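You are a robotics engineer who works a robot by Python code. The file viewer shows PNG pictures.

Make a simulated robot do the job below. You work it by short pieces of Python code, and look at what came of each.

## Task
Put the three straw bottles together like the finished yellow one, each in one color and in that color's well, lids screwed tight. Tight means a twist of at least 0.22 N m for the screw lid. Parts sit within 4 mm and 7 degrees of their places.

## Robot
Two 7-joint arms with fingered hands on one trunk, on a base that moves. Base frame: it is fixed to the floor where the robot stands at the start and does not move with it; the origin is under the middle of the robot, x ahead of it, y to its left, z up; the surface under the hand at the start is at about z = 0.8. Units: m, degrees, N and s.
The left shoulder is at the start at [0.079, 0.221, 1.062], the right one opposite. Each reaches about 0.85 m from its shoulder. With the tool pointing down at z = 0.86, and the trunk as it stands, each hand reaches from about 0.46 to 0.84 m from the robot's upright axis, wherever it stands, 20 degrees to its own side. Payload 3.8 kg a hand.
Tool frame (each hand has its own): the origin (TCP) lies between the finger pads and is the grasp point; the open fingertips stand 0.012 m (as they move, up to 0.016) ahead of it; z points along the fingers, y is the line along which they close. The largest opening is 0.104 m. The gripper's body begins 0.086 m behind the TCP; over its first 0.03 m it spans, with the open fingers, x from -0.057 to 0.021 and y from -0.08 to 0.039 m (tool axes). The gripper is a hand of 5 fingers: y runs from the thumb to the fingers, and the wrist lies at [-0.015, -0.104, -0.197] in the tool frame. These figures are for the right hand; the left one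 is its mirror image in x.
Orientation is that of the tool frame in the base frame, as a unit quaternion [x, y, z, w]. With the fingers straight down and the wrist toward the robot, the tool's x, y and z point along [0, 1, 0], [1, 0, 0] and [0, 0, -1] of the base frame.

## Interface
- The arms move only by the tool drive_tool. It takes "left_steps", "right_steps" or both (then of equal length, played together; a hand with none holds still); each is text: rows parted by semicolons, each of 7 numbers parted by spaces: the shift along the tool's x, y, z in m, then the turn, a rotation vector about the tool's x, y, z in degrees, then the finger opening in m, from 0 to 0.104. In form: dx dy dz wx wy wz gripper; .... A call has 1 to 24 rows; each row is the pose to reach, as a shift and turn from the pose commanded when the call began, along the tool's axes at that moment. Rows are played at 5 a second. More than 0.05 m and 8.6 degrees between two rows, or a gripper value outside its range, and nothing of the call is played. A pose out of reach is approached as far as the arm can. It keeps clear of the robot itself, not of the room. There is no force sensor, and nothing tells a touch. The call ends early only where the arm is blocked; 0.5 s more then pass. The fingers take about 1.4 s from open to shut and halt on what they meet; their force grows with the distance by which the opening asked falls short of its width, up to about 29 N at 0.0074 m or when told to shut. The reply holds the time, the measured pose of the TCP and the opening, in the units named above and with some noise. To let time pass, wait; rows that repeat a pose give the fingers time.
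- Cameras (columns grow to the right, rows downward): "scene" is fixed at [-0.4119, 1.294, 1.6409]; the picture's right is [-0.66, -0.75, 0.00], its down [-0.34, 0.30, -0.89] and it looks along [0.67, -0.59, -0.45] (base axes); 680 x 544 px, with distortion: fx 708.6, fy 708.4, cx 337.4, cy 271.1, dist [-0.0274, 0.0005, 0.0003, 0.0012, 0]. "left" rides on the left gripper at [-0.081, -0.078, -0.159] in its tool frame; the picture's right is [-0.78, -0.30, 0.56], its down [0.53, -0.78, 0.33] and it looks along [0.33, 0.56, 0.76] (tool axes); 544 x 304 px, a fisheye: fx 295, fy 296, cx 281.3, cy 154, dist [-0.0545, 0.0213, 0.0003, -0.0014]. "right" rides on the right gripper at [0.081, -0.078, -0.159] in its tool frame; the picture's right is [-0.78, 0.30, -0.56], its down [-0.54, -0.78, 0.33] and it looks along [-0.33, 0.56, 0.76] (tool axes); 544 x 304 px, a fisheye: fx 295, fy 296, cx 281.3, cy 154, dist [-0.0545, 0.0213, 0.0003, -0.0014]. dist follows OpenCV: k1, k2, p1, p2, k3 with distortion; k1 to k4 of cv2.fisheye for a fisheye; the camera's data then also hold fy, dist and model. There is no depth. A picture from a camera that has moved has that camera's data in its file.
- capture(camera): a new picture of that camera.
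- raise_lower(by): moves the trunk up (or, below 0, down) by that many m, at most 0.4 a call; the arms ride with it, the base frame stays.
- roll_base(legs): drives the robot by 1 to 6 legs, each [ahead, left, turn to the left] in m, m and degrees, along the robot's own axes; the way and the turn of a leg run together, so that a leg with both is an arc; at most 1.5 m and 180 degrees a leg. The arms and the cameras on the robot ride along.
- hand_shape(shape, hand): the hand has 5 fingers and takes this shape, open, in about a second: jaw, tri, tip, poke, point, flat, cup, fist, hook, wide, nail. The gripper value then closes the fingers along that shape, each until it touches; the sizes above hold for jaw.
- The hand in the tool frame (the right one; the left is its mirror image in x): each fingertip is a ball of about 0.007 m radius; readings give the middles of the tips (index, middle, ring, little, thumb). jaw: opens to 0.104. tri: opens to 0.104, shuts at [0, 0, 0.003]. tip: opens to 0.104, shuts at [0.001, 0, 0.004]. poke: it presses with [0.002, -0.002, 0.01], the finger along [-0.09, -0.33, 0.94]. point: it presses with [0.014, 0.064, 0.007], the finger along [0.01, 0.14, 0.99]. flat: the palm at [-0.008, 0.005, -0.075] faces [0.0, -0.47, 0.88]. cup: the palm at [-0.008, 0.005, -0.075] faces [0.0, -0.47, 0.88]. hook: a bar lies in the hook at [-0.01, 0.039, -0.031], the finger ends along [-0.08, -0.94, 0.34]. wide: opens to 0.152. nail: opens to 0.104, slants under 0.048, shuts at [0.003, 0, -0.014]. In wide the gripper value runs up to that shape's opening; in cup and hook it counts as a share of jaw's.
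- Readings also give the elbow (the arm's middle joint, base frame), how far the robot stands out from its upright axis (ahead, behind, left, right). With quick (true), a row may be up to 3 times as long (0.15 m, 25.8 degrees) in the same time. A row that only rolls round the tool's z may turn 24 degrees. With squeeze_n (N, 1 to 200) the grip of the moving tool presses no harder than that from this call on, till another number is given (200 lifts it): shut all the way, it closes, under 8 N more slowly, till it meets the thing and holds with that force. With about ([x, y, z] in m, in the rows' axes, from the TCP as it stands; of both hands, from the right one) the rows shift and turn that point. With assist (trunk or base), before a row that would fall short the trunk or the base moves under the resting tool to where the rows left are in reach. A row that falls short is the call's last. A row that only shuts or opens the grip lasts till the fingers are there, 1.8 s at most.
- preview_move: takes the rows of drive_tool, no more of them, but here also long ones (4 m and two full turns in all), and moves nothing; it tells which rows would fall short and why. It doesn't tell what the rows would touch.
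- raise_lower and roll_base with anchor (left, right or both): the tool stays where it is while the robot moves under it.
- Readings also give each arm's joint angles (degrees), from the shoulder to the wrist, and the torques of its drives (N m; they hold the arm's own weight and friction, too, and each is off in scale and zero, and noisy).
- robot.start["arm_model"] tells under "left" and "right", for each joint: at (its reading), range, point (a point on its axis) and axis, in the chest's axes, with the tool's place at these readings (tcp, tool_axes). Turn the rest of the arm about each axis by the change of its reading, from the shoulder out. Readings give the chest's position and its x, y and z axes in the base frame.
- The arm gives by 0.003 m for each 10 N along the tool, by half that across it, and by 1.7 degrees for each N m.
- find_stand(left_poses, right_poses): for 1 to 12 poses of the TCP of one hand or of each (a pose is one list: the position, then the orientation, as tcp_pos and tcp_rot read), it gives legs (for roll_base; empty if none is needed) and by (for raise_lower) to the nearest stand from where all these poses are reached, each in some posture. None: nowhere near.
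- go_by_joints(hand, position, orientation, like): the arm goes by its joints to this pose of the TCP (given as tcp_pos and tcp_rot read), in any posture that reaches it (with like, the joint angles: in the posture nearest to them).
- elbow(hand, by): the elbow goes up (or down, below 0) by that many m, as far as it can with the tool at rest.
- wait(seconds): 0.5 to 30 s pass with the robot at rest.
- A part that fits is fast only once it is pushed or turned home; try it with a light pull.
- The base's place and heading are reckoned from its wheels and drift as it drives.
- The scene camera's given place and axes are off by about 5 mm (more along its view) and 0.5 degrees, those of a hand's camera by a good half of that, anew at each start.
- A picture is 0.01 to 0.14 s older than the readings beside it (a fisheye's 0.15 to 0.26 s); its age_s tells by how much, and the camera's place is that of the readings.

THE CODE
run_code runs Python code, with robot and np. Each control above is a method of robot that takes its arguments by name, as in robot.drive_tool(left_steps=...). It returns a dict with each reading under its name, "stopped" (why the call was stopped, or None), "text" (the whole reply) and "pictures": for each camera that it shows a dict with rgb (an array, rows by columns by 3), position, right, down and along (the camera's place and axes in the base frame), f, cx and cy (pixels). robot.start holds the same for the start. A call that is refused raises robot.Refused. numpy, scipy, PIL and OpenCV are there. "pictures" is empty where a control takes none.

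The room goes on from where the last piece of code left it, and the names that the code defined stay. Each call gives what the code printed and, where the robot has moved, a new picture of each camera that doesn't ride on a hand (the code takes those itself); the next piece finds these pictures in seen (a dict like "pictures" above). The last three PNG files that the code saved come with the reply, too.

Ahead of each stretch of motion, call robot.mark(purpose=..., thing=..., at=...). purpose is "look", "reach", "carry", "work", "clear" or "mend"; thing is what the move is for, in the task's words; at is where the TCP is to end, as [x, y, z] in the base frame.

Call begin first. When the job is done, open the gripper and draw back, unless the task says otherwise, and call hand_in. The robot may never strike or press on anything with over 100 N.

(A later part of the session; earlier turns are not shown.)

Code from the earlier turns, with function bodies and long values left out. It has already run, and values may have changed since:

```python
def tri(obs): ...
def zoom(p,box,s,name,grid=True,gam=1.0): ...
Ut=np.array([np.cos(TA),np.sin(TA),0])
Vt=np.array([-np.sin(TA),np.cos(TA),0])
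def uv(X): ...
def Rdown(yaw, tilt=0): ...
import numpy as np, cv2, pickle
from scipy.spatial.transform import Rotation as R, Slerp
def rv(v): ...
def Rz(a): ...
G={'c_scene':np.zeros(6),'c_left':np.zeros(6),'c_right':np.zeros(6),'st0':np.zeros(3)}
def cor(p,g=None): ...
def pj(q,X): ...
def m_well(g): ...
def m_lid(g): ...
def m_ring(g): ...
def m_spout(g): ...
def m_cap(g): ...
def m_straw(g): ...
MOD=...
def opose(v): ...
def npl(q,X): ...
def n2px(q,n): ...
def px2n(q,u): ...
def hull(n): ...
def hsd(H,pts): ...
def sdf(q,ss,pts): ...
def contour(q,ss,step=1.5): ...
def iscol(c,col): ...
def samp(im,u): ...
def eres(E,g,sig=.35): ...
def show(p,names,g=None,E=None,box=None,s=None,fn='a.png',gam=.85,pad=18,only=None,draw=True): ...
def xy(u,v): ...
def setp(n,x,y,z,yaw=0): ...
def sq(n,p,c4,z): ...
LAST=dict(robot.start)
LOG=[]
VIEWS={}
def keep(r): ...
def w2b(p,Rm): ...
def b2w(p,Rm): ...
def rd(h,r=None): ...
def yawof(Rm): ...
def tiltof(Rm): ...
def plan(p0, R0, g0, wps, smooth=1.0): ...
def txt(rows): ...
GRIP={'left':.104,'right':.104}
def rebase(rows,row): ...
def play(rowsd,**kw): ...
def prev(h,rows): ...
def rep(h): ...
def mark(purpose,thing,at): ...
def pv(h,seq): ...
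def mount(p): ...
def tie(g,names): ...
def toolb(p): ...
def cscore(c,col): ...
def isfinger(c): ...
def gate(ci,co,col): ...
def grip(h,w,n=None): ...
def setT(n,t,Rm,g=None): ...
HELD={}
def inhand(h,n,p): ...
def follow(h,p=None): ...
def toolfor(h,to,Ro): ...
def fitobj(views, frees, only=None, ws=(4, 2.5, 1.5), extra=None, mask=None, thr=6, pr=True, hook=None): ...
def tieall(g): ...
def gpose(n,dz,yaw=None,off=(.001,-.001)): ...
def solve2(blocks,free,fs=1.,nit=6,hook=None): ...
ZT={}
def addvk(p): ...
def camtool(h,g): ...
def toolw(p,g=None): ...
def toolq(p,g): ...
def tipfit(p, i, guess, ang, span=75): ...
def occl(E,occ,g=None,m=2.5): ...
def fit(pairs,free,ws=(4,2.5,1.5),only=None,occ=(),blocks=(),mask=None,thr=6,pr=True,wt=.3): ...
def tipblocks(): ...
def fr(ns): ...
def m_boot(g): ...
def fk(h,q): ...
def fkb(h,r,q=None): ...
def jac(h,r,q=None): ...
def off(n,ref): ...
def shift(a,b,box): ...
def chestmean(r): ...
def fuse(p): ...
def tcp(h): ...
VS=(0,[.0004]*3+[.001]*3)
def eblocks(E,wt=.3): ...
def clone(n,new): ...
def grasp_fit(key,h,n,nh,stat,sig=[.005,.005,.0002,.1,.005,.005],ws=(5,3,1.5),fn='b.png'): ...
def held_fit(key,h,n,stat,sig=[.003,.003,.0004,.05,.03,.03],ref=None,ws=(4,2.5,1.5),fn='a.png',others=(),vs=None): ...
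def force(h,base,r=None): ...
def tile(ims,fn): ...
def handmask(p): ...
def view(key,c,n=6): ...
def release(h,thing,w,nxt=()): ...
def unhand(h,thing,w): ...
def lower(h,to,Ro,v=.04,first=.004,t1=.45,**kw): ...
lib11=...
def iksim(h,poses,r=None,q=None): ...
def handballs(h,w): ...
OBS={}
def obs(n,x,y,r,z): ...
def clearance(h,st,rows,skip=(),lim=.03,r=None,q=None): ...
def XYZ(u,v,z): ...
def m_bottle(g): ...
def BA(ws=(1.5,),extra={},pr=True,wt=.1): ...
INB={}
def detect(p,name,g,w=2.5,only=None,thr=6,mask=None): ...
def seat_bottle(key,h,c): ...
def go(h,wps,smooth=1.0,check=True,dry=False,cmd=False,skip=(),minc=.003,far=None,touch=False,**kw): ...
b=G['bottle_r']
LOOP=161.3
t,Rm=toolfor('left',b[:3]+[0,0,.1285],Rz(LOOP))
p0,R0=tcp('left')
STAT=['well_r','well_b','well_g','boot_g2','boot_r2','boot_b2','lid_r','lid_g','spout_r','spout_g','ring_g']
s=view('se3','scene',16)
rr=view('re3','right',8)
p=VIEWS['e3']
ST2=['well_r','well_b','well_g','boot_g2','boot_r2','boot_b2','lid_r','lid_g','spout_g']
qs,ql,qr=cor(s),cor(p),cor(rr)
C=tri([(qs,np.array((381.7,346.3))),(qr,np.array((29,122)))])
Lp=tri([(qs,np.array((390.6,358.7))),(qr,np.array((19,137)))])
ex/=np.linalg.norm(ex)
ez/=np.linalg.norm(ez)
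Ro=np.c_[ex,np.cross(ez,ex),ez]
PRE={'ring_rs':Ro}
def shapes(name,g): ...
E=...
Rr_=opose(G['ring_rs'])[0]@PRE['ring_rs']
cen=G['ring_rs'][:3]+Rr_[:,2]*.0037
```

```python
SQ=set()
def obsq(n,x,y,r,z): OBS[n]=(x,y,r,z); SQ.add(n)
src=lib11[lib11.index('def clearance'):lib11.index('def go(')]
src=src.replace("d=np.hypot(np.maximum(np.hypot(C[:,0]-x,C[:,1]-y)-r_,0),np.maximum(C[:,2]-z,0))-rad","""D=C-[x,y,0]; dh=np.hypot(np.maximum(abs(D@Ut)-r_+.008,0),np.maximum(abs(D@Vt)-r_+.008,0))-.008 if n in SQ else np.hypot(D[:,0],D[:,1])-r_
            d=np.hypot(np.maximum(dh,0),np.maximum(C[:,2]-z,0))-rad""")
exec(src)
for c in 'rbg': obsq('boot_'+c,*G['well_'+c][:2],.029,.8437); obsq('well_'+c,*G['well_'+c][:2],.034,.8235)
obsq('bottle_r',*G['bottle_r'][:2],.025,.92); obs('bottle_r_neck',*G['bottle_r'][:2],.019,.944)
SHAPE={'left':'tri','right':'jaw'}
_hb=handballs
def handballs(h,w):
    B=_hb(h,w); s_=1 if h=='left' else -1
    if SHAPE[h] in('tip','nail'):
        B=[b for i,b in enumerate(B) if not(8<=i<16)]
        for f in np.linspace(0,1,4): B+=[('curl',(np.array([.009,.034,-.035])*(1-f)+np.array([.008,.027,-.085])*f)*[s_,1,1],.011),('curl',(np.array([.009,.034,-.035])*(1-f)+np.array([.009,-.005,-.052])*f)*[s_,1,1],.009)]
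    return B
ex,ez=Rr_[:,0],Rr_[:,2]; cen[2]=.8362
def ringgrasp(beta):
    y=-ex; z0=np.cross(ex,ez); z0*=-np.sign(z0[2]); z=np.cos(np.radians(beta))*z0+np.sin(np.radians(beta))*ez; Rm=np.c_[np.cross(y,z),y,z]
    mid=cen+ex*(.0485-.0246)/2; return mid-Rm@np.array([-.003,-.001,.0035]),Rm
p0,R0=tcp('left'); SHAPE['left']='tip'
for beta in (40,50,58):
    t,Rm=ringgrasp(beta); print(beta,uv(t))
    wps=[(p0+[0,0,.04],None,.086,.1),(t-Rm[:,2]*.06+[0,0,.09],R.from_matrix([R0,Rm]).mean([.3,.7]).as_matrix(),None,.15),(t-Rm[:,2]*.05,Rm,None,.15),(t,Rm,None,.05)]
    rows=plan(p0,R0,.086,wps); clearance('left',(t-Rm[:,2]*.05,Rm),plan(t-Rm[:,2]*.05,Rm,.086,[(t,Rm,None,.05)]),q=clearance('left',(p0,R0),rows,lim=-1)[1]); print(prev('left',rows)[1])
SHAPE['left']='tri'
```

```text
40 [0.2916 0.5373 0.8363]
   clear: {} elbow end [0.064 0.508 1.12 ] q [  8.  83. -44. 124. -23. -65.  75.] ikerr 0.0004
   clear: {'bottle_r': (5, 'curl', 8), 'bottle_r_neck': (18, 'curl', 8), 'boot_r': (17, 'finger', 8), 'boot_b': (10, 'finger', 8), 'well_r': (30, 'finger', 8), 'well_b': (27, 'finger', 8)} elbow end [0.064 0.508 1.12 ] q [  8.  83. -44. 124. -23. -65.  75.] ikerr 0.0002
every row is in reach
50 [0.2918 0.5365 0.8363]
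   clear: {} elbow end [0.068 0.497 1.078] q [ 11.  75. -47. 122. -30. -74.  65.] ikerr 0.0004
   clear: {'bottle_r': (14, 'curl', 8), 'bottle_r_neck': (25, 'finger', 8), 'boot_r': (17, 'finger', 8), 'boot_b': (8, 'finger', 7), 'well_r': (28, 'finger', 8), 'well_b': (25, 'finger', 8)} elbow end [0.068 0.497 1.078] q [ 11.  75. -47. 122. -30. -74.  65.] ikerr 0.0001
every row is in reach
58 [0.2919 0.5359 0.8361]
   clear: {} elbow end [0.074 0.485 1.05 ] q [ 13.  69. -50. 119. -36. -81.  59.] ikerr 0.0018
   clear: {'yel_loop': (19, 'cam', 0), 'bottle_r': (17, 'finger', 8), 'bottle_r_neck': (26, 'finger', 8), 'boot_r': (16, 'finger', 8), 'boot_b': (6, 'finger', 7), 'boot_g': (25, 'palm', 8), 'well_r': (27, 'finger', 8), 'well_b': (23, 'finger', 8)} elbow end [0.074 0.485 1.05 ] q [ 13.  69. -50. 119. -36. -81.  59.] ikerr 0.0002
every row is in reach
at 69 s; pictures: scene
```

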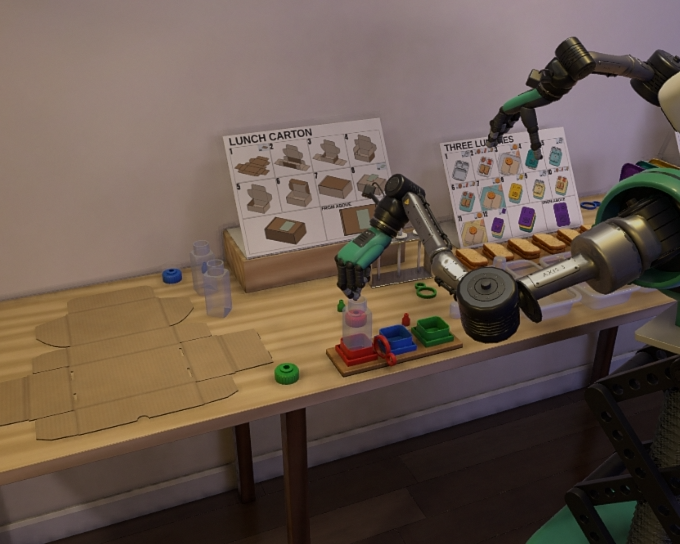

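```python
t,Rm=ringgrasp(50); mark('mend','red ring',t); p0,R0=tcp('left')
go('left',[(p0+[0,0,.035],None,.03,.1),(t-Rm[:,2]*.07+[0,0,.075],R.from_matrix([R0,Rm]).mean([.3,.7]).as_matrix(),.08,.15),(t-Rm[:,2]*.07,Rm,.1,.12)],skip=['bottle_r_n'],minc=.002)
r=keep(robot.hand_shape(shape='tip',hand='left')); SHAPE['left']='tip'; GRIP['left']=.104; rep('left'); print(LAST['left_fingertips'])
p0,R0=tcp('left')
go('left',[(t-Rm[:,2]*.03,Rm,.086,.06)]); print(LAST['left_fingertips'])
p=view('e4','left'); s=view('se4','scene',12)
im=show(p,['ring_rs','well_r','well_b','boot_b2','boot_r2','bottle_r'],box=(0,0,544,304),s=3); zoom(s,(320,250,520,400),6,'b.png')
```

```text
clear: {'yel_cap': (10, 'cam', 12), 'yel_lid': (10, 'cam', 13), 'yel_loop': (12, 'cam', 14)} elbow end [0.07  0.496 1.075] q [ 12.  74. -47. 134. -28. -85.  58.] ikerr 0.0002
left t=73.0 tcp [0.4226 0.3655 0.8786] yaw -7.46 tilt [19.7  41.37] grip 0.0955 q [33.7, 77.5, -70.4, 134.1, -25.2, -87.8, 63.6] tq [6.48, 6.67, 5.4, 3.56, -0.95, -0.34, 0.09]
   actual-aim uvz mm [-0.2 -0.1  0.4] deg [-0.12 -0.17  0.13] | actual-cmd [-0.2 -0.1  0.4] [-0.12 -0.17  0.13] elbow [0.0944, 0.5019, 1.0958]
left t=73.9 tcp [0.4228 0.3655 0.8782] yaw -7.41 tilt [19.75 41.28] grip 0.0916 q [33.7, 77.4, -70.4, 134.0, -25.2, -87.8, 63.7] tq [6.66, 6.23, 5.35, 3.3, -1.01, -0.41, 0.02]
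[[-0.0004, 0.0581, 0.0025], [0.0088, -0.0039, -0.045], [0.0247, -0.0071, -0.0553], [0.0355, -0.0077, -0.0617], [0.0002, -0.0588, 0.002]]
   clear: {'yel_loop': (26, 'cam', 0), 'boot_b': (22, 'finger', 6)} elbow end [0.089 0.501 1.1  ] q [ 33.  78. -71. 127. -26. -81.  67.] ikerr 0.0002
left t=76.3 tcp [0.436  0.3945 0.8536] yaw -7.97 tilt [19.78 41.35] grip 0.0923 q [32.6, 78.6, -70.6, 127.8, -26.2, -81.2, 67.2] tq [6.91, 6.44, 5.5, 3.03, -0.95, -0.46, 0.02]
   actual-aim uvz mm [-0.5 -0.1 -0.7] deg [-0.04  0.28 -0.32] | actual-cmd [-0.4 -0.2 -0.9] [-0.23  0.06 -0.24] elbow [0.0867, 0.5035, 1.1026]
[[-0.0005, 0.0462, 0.0056], [0.0091, -0.0034, -0.0472], [0.0248, -0.0077, -0.0558], [0.0355, -0.0077, -0.0617], [0.0005, -0.0489, 0.0038]]
at 76 s; pictures: scene, a.png, b.png
```

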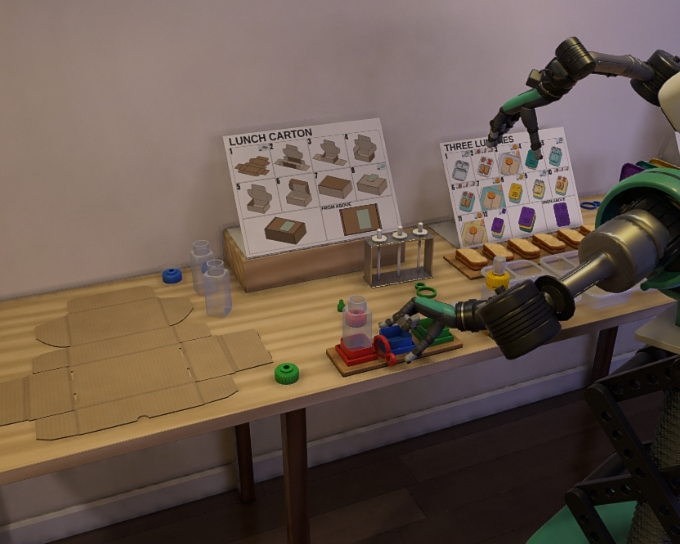

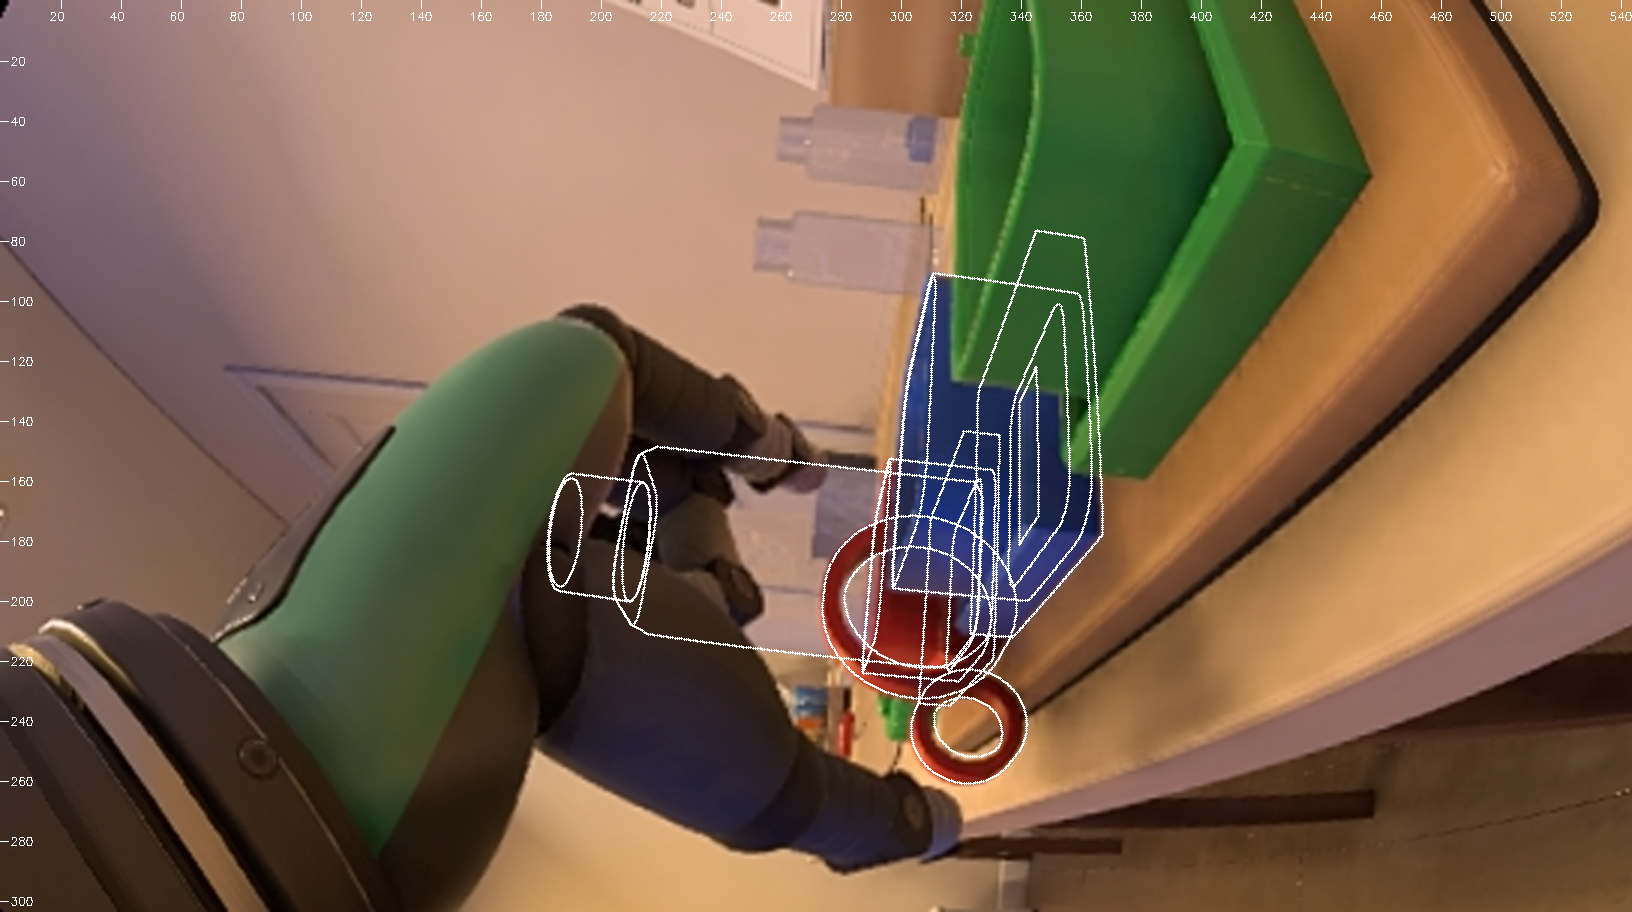

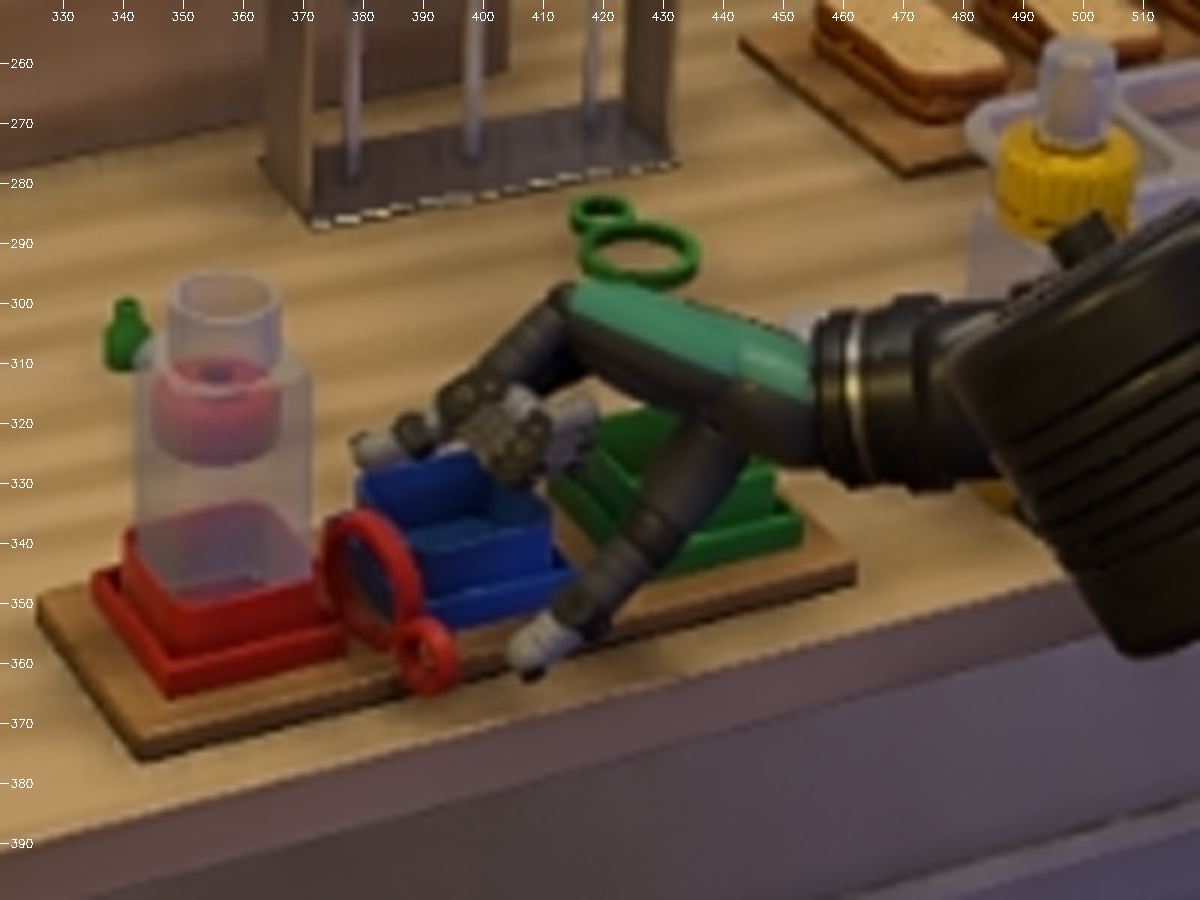

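```python
p.pop('hm')
E=fit([(p,['well_g','boot_b2','boot_g2','well_b'])],{p['vk']:VS},wt=.03,ws=(3,1.5),only={'well':['out'],'boot':['out']})
_gate=gate
def gate(ci,co,col): return (cscore(ci,col)-cscore(co,col)>.035)&~iscol(co,col)
E=fit([(v,['ring_rs']) for v in (s,VIEWS['e3'],rr,p)],{'ring_rs':(None,[.005]*3+[.2]*3)},wt=.1,ws=(2.5,2,1.5),only={'ring':['out','lout','in','lin']},mask=None)
gate=_gate
Rr_=opose(G['ring_rs'])[0]@PRE['ring_rs']; cen=G['ring_rs'][:3]+Rr_[:,2]*.0037; ex,ez=Rr_[:,0],Rr_[:,2]; print('centre',uv(cen),'loop dir',uv(ex),'normal',uv(ez))
tp,Rp=toolw(p)
for nm,a,b_ in [('mid dip',(246,198),(404,327.5)),('index',(269,158.5),(381.3,324.8)),('thumb',(309,273),(407.5,358))]:
    X=tri([(cor(p),np.array(a)),(cor(s),np.array(b_))]); print(nm,Rp.T@(X[0]-tp),X[1])
print(pj(toolq(p,G),np.array(LAST['left_fingertips'])))
tile([show(p,['ring_rs'],E=E,fn=None,box=(190,120,360,304),s=6),zoom(s,(365,295,445,375),12,None,gam=.6)],'a.png')
```

```text
med res 0.130 n 355
v_e4 [ 0.3  0.  -0.4] [ 0.   -0.04 -0.01] sd [0.2 0.2 0.2] [0.05 0.05 0.06]
med res 0.202 n 468
ring_rs [0.4579 0.4117 0.8352] [ 1.95  2.82 -1.79] moved [-0.4 -0.   0.3] sd [0.13 0.14 0.13] [0.44 0.44 0.34]
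centre [0.3029 0.5393 0.8352] loop dir [-0.9068 -0.1676 -0.3867] normal [-0.1796  0.9837 -0.0051]
mid dip [ 0.0079  0.0057 -0.0276] [array([-1.9, -1.5]), array([-0. ,  0.7])]
index [0.0016 0.046  0.007 ] [array([-1.5, -1.2]), array([-0. ,  0.7])]
thumb [ 0.0001 -0.0467  0.0042] [array([-0.1, -0.1]), array([0., 0.])]
[[268.3892 154.9824]
 [223.1736 203.5258]
 [194.8214 219.689 ]
 [175.3974 225.5073]
 [309.1151 276.3089]]
at 76 s; pictures: a.png
```

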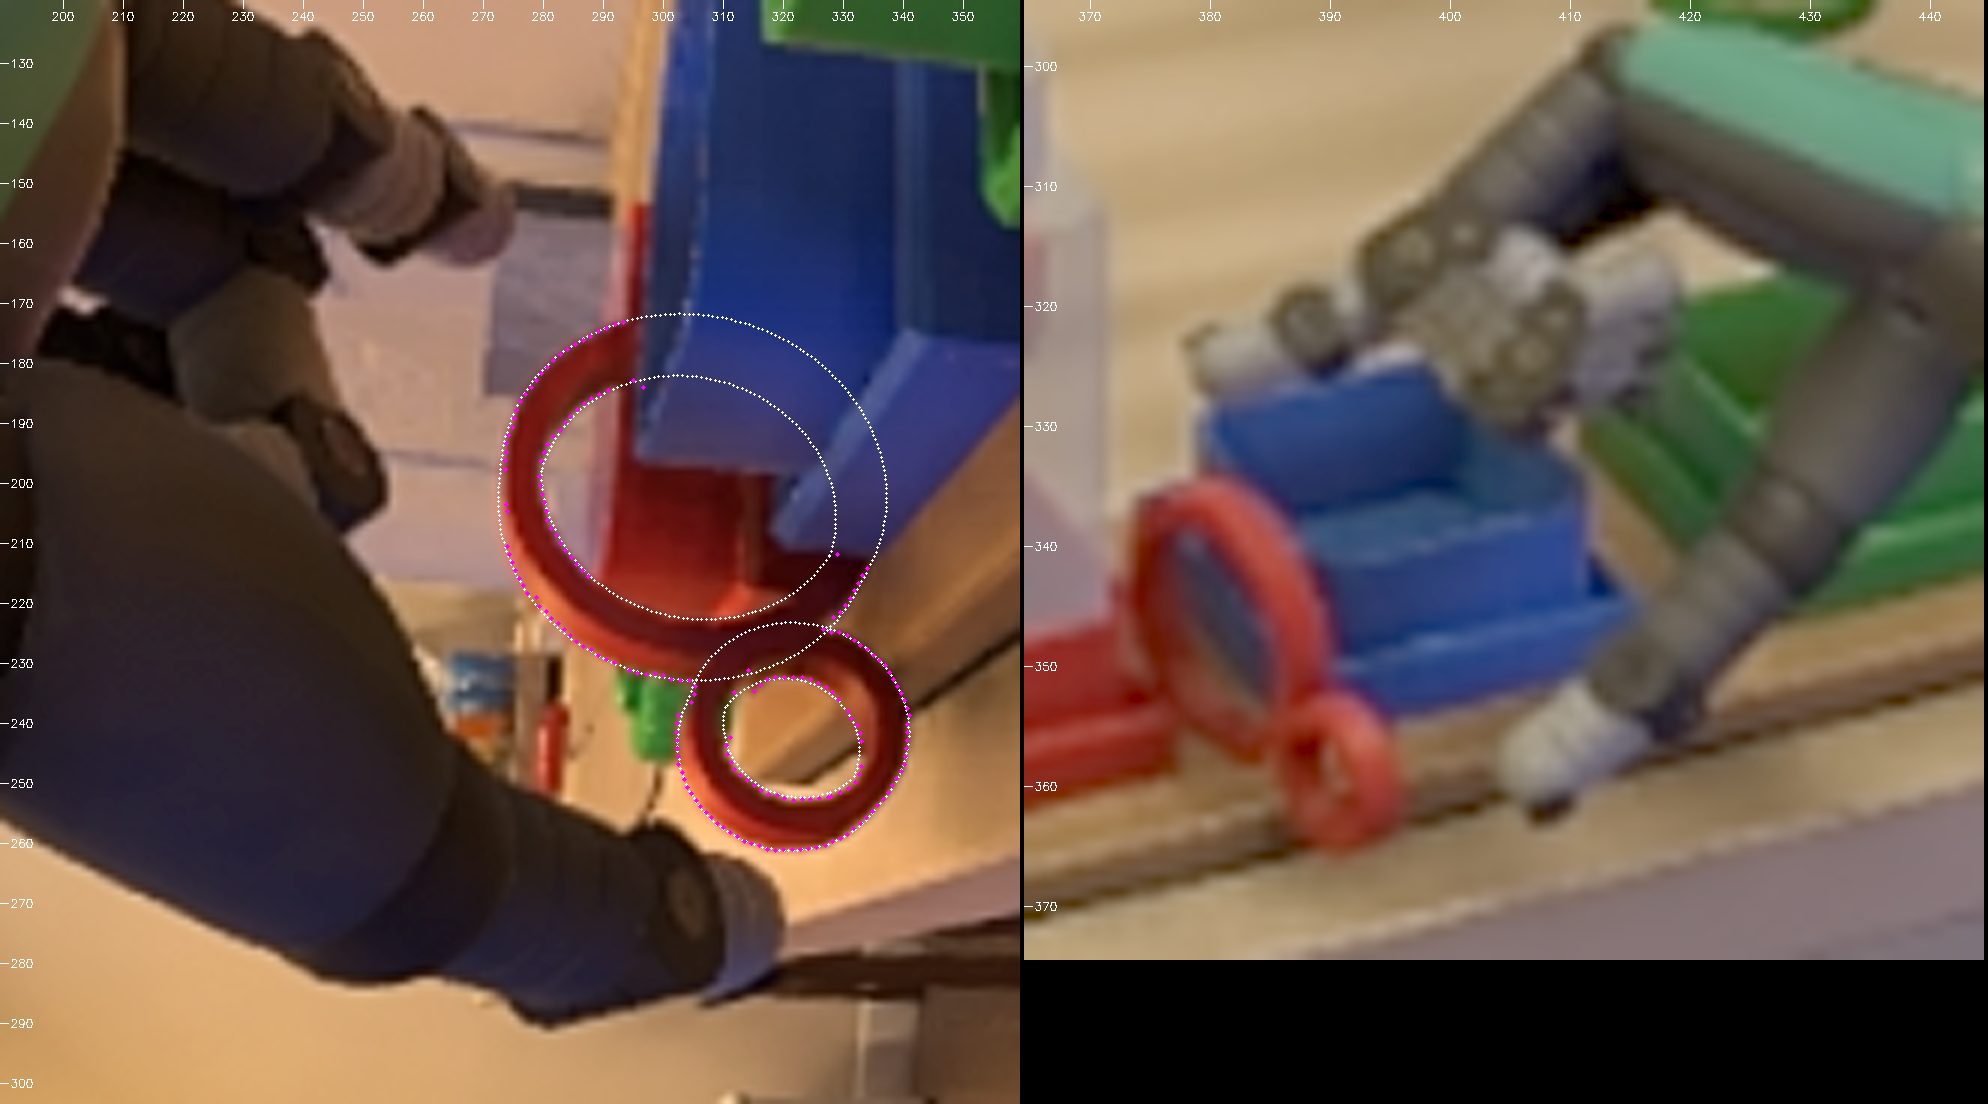

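```python
t,Rm=ringgrasp(50); Rm=Rm@rv([-.022,0,0])@rv([0,0,-.008]); print(Rm.T@(-ex))
mid=cen+ex*(.0485-.0246)/2; t=mid-Rm@np.array([0,-.0015,.005]); base=dict(LAST)
go('left',[(t-Rm[:,2]*.018,Rm,None,.04),(t,Rm,None,.04)],minc=0,touch=True); force('left',base)
p=view('e5','left'); p.pop('hm')
E=fit([(p,['well_g','boot_b2','boot_g2','well_b'])],{p['vk']:VS},wt=.03,ws=(3,1.5),only={'well':['out'],'boot':['out']})
tp,Rp=toolw(p); print('ring far end',Rp.T@(cen-ex*.0246-tp),'loop end',Rp.T@(cen+ex*.0485-tp),LAST['left_fingertips'])
s=view('se5','scene',12); tile([show(p,['ring_rs'],fn=None,box=(190,120,360,304),s=6),show(s,['ring_rs'],fn=None,box=(360,305,440,385),s=12)],'a.png')
```

```text
[-0.008   0.9997  0.022 ]
   clear: {'bottle_r': (18, 'curl', 6), 'bottle_r_neck': (29, 'curl', 6), 'boot_r': (20, 'finger', 6), 'boot_b': (5, 'finger', 6), 'well_r': (30, 'finger', 6), 'well_b': (24, 'finger', 6)} elbow end [0.088 0.5   1.096] q [ 31.  78. -71. 122. -30. -77.  72.] ikerr 0.0001
left t=77.9 tcp [0.4477 0.4119 0.8349] yaw -8.71 tilt [21.31 41.25] grip 0.0853 q [31.5, 77.5, -71.1, 122.0, -30.1, -77.5, 71.5] tq [6.62, 7.75, 5.62, 2.95, -0.86, -0.43, 0.04]
   actual-aim uvz mm [ 1.  -0.8  0.8] deg [0.17 0.13 0.13] | actual-cmd [ 1.1 -0.9 -0.4] [-0.02  0.19 -0.03] elbow [0.0907, 0.5026, 1.095]
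dtq [-0.29  1.31  0.12 -0.08  0.09  0.03  0.02] F uvz [-0.  -0.8  0.4] M uvz [0.06 0.01 0.06]
med res 0.169 n 295
v_e5 [ 0.4 -0.1 -0.7] [ 0.   -0.04  0.  ] sd [0.2 0.4 0.1] [0.06 0.05 0.06]
ring far end [0.0008 0.0338 0.0062] loop end [ 0.0013 -0.0392  0.0047] [[0.0002, 0.0496, 0.0042], [0.0091, -0.0034, -0.0472], [0.0255, -0.0069, -0.0547], [0.0355, -0.0077, -0.0617], [0.0003, -0.0517, 0.0039]]
at 78 s; pictures: scene, a.png
```

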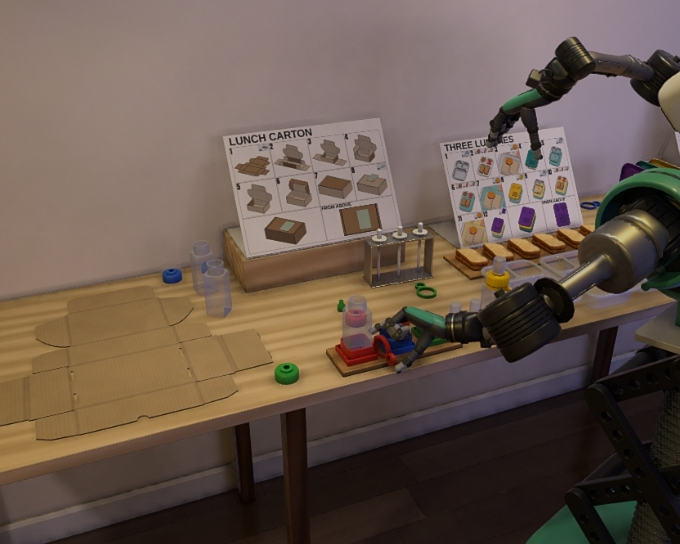

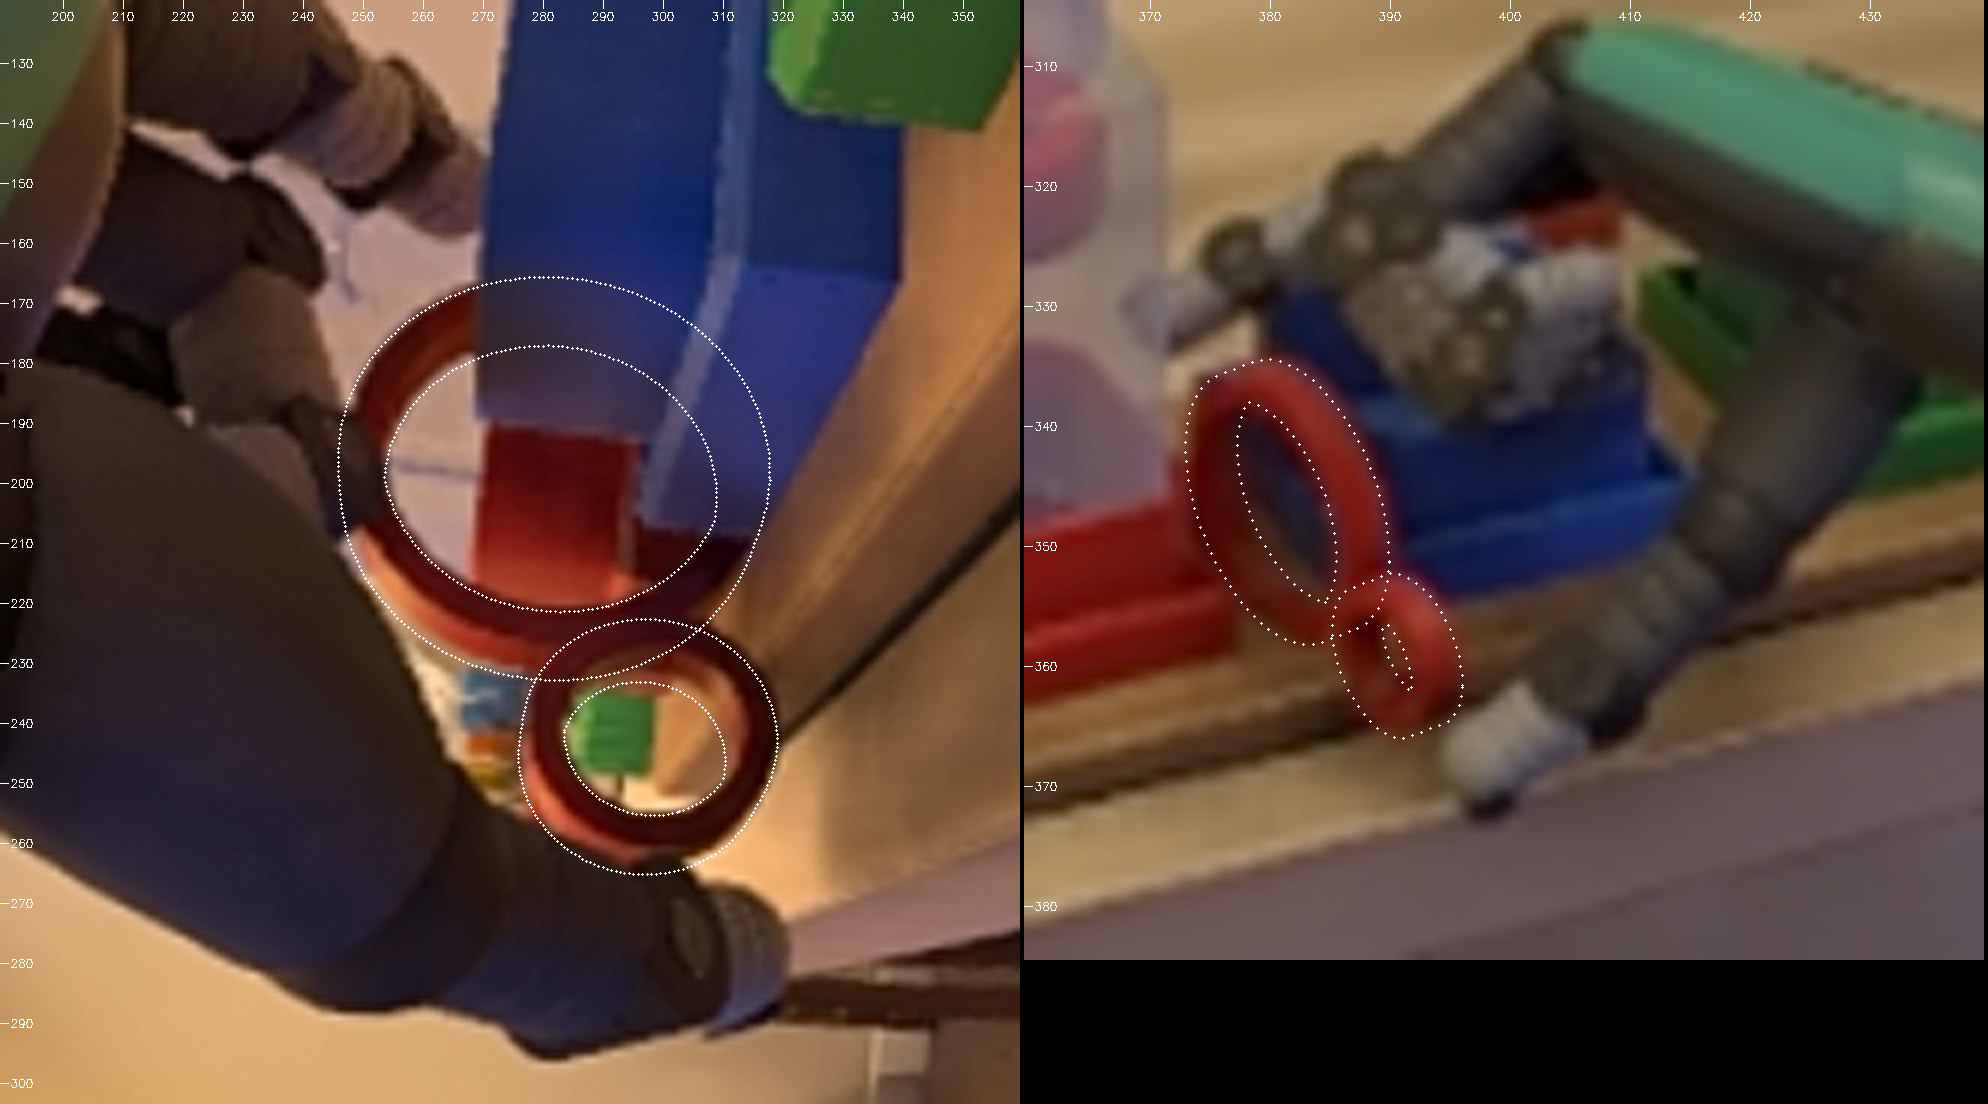

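```python
p0,R0=tcp('left')
go('left',[(p0+ez*.0016+R0@[0,-.001,0],None,.079,.005)],minc=0,touch=True)
grip('left',0,6); force('left',base)
p=view('e6','left'); p.pop('hm'); s=view('se6','scene',12)
E=fit([(p,['well_g','boot_b2','boot_g2','well_b'])],{p['vk']:VS},wt=.03,ws=(3,1.5),only={'well':['out'],'boot':['out']})
def gate2(ci,co,col): return (cscore(ci,col)-cscore(co,col)>.035)&~iscol(co,col)
G['ring_rs0']=G['ring_rs'].copy(); gate=gate2
E=fit([(v,['ring_rs']) for v in (s,p)],{'ring_rs':(None,[.002]*3+[.1]*3)},wt=.1,ws=(2.5,2,1.5),only={'ring':['out','lout','in','lin']},mask=lambda u,sn:(u[:,0]>256)&(u[:,1]<257)|(u[:,0]>360))
gate=_gate
tile([show(p,['ring_rs'],E=E,fn=None,box=(190,120,360,304),s=6),show(s,['ring_rs'],E=E,fn=None,box=(360,305,440,385),s=12)],'a.png')
```

```text
clear: {'bottle_r': (17, 'curl', 5), 'bottle_r_neck': (29, 'finger', 5), 'boot_r': (19, 'finger', 5), 'boot_b': (3, 'finger', 5), 'well_r': (28, 'finger', 5), 'well_b': (22, 'finger', 5)} elbow end [0.088 0.5   1.096] q [ 31.  77. -71. 121. -30. -77.  72.] ikerr 0.0005
left t=79.2 tcp [0.4472 0.414  0.8344] yaw -8.70 tilt [21.3  41.25] grip 0.0786 q [31.4, 77.7, -71.1, 121.9, -30.1, -77.3, 71.7] tq [6.72, 7.46, 5.47, 2.79, -0.94, -0.56, 0.03]
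   actual-aim uvz mm [-0.4  0.4  0.7] deg [ 0.02 -0.01  0.01] | actual-cmd [ 1.2 -0.5 -0.5] [-0.03  0.2  -0.02] elbow [0.09, 0.5022, 1.0962]
left t=80.5 tcp [0.4472 0.414  0.8345] yaw -8.70 tilt [21.3  41.25] grip 0.0647 q [31.4, 77.7, -71.1, 121.9, -30.1, -77.3, 71.7] tq [6.65, 7.44, 5.35, 2.84, -0.87, -0.51, 0.02]
[[0.0002, 0.0391, 0.0044], [0.0088, -0.0039, -0.0519], [0.026, -0.0071, -0.0605], [0.0365, -0.0068, -0.0659], [0.0003, -0.0415, 0.0023]]
dtq [-0.26  1.   -0.15 -0.19  0.08 -0.05  0.  ] F uvz [ 0.4 -0.7  0.3] M uvz [0.03 0.02 0.05]
med res 0.141 n 220
v_e6 [ 0.1 -0.1 -0.4] [ 0.01 -0.03  0.  ] sd [0.3 0.3 0.1] [0.05 0.05 0.06]
med res 0.325 n 180
ring_rs [0.4583 0.4112 0.8359] [1.15 2.88 0.29] moved [ 0.4 -0.4  0.7] sd [0.24 0.38 0.24] [0.92 1.12 0.64]
at 81 s; pictures: scene, a.png
```

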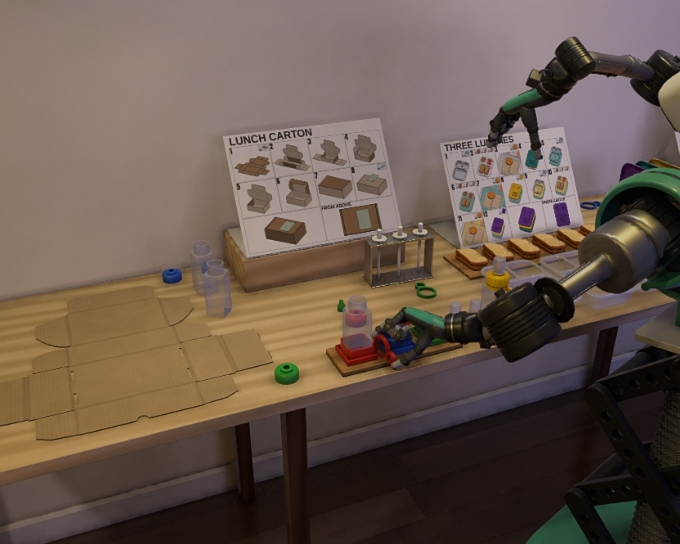

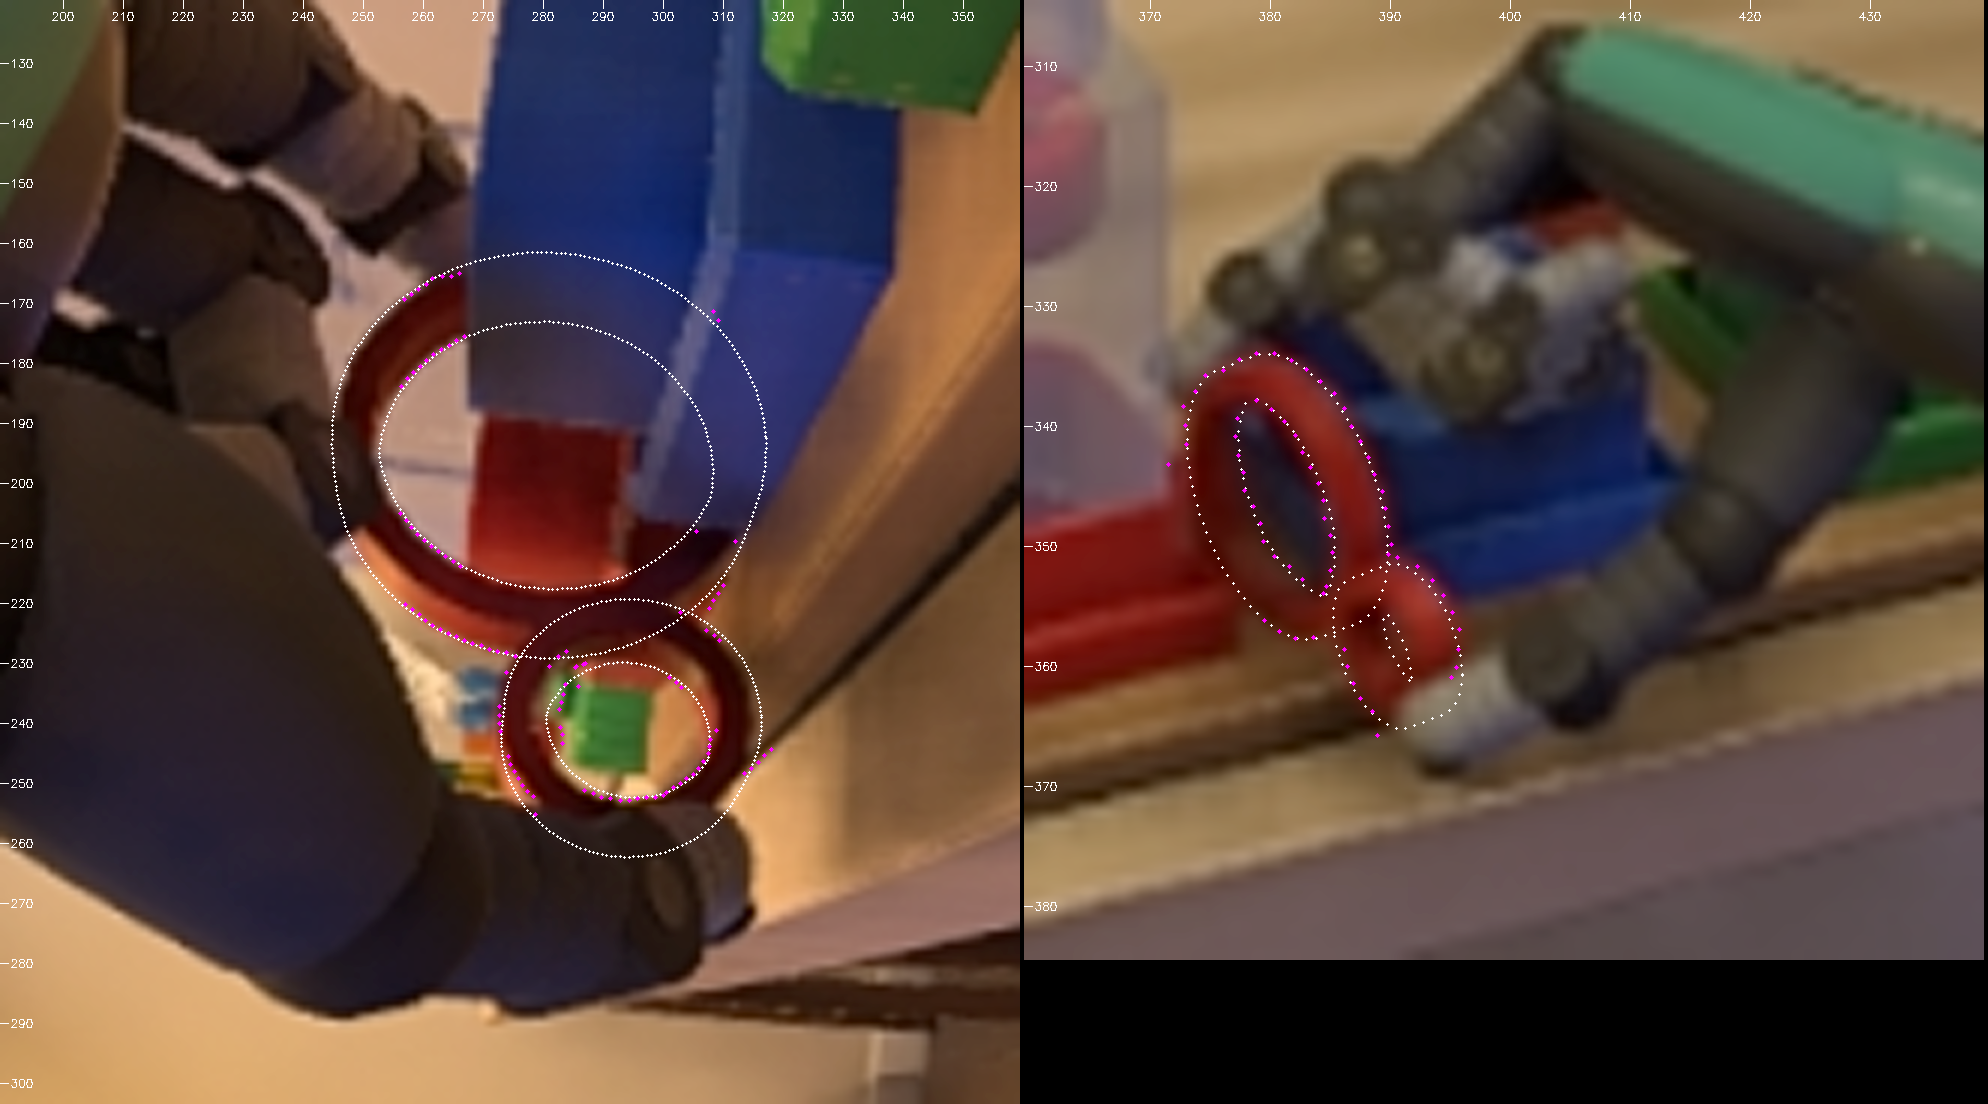

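```python
def ring_inhand(p,name='ring_rs'):
    Ro=opose(G[name])[0]@PRE[name]; c=G[name][:3]+Ro[:,2]*.0037; tp,Rp=toolw(p); Rf=Ro*[1,-1,-1]
    HELD['left']=('ring_rh',Rp.T@(c+Ro[:,2]*.0037-tp),Rp.T@Rf); print('centre',Rp.T@(c-tp),'loop dir',Rp.T@Ro[:,0],'normal',Rp.T@Ro[:,2])
ring_inhand(p); H6=HELD['left']
p0,R0=tcp('left')
go('left',[(p0+[0,0,.02],None,None,.05),(p0+[0,0,.035]+.008*Ut-.004*Vt,None,None,.05)],minc=0); print(LAST['left_fingertips'])
p=view('e7','left'); p.pop('hm'); s=view('se7','scene',12)
tp,Rp=toolw(p); Ro=Rp@H6[2]; G['ring_rs']=np.r_[tp+Rp@H6[1],0,0,0]; PRE['ring_rs']=Ro
gate=gate2
E=fit([(v,['ring_rs']) for v in (s,p)],{'ring_rs':(None,[.002]*3+[.1]*3)},wt=.1,ws=(3,2,1.5),only={'ring':['out','lout','in','lin']},mask=lambda u,sn:(u[:,0]>256)&(u[:,1]<253)|(u[:,0]>360))
gate=_gate
tile([show(p,['ring_rs'],E=E,fn=None,box=(190,120,360,304),s=6),show(s,['ring_rs'],E=E,fn=None,box=(350,285,430,365),s=12)],'a.png')
```

```text
centre [-0.0004  0.0112  0.0038] loop dir [ 0.0421 -0.9985 -0.0354] normal [ 0.6334 -0.0007  0.7738]
   clear: {'bottle_r': (17, 'curl', 0), 'bottle_r_neck': (28, 'curl', 4), 'boot_r': (22, 'finger', 0), 'boot_b': (-6, 'finger', 0), 'well_r': (23, 'finger', 0), 'well_b': (10, 'finger', 0)} elbow end [0.087 0.504 1.11 ] q [ 35.  80. -70. 126. -25. -78.  68.] ikerr 0.0002
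6 rows: every row is in reach
Traceback (most recent call last):
  File "code58", line 7, in <module>
    go('left',[(p0+[0,0,.02],None,None,.05),(p0+[0,0,.035]+.008*Ut-.004*Vt,None,None,.05)],minc=0); print(LAST['left_fingertips'])
    ~~^^^^^^^^^^^^^^^^^^^^^^^^^^^^^^^^^^^^^^^^^^^^^^^^^^^^^^^^^^^^^^^^^^^^^^^^^^^^^^^^^^^^^^^^^^^^
RuntimeError: out of reach or too close
at 81 s; pictures: scene
```

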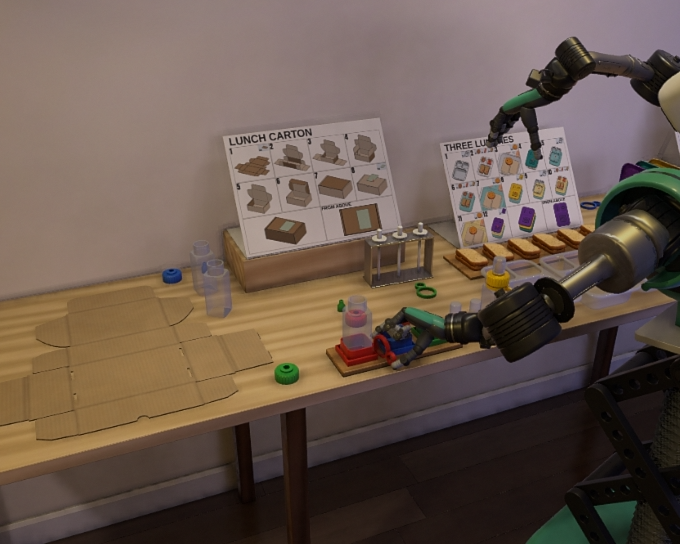

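```python
src=src.replace("handballs(h,max(rr[i,6],0.02))","handballs(h,max(rr[i,6],0.005) if rr[i,6]>.001 else LAST[h+'_grip_width']+.006)"); exec(src); CLSRC=src
go('left',[(p0+[0,0,.02],None,None,.05),(p0+[0,0,.035]+.008*Ut-.004*Vt,None,None,.05)],minc=-.002); print(LAST['left_fingertips'])
p=view('e7','left'); p.pop('hm'); s=view('se7','scene',12)
tp,Rp=toolw(p); Ro=Rp@H6[2]; G['ring_rs']=np.r_[tp+Rp@H6[1],0,0,0]; PRE['ring_rs']=Ro
gate=gate2
E=fit([(v,['ring_rs']) for v in (s,p)],{'ring_rs':(None,[.002]*3+[.1]*3)},wt=.1,ws=(3,2,1.5),only={'ring':['out','lout','in','lin']},mask=lambda u,sn:(u[:,0]>256)&(u[:,1]<253)|(u[:,0]>360))
gate=_gate
tile([show(p,['ring_rs'],E=E,fn=None,box=(190,120,360,304),s=6),show(s,['ring_rs'],E=E,fn=None,box=(350,285,430,365),s=12)],'a.png')
```

```text
clear: {'bottle_r': (17, 'curl', 0), 'bottle_r_neck': (28, 'finger', 0), 'boot_r': (19, 'finger', 0), 'boot_b': (2, 'finger', 0), 'well_r': (27, 'finger', 0), 'well_b': (20, 'finger', 0)} elbow end [0.087 0.504 1.11 ] q [ 35.  80. -70. 126. -25. -78.  68.] ikerr 0.0002
left t=82.0 tcp [0.453  0.4083 0.8702] yaw -8.70 tilt [21.25 41.23] grip 0.063 q [33.4, 80.5, -68.3, 126.8, -25.4, -77.9, 67.7] tq [7.11, 7.48, 5.82, 2.77, -0.94, -0.52, 0.02]
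   actual-aim uvz mm [-0.8  0.4  1.3] deg [-0.02  0.09 -0.02] | actual-cmd [ 0.5 -0.1  0.3] [-0.07  0.29 -0.04] elbow [0.0855, 0.507, 1.1141]
[[-0.0004, 0.0384, 0.0041], [0.0093, -0.0026, -0.0578], [0.0258, -0.0051, -0.0651], [0.0376, -0.0059, -0.0699], [0.0013, -0.0401, 0.0029]]
med res 0.201 n 287
ring_rs [0.4663 0.4133 0.8697] [-0.19  1.54  6.42] moved [ 1.1  0.5 -2.4] sd [0.24 0.28 0.12] [0.47 0.71 0.51]
at 82 s; pictures: scene, a.png
```

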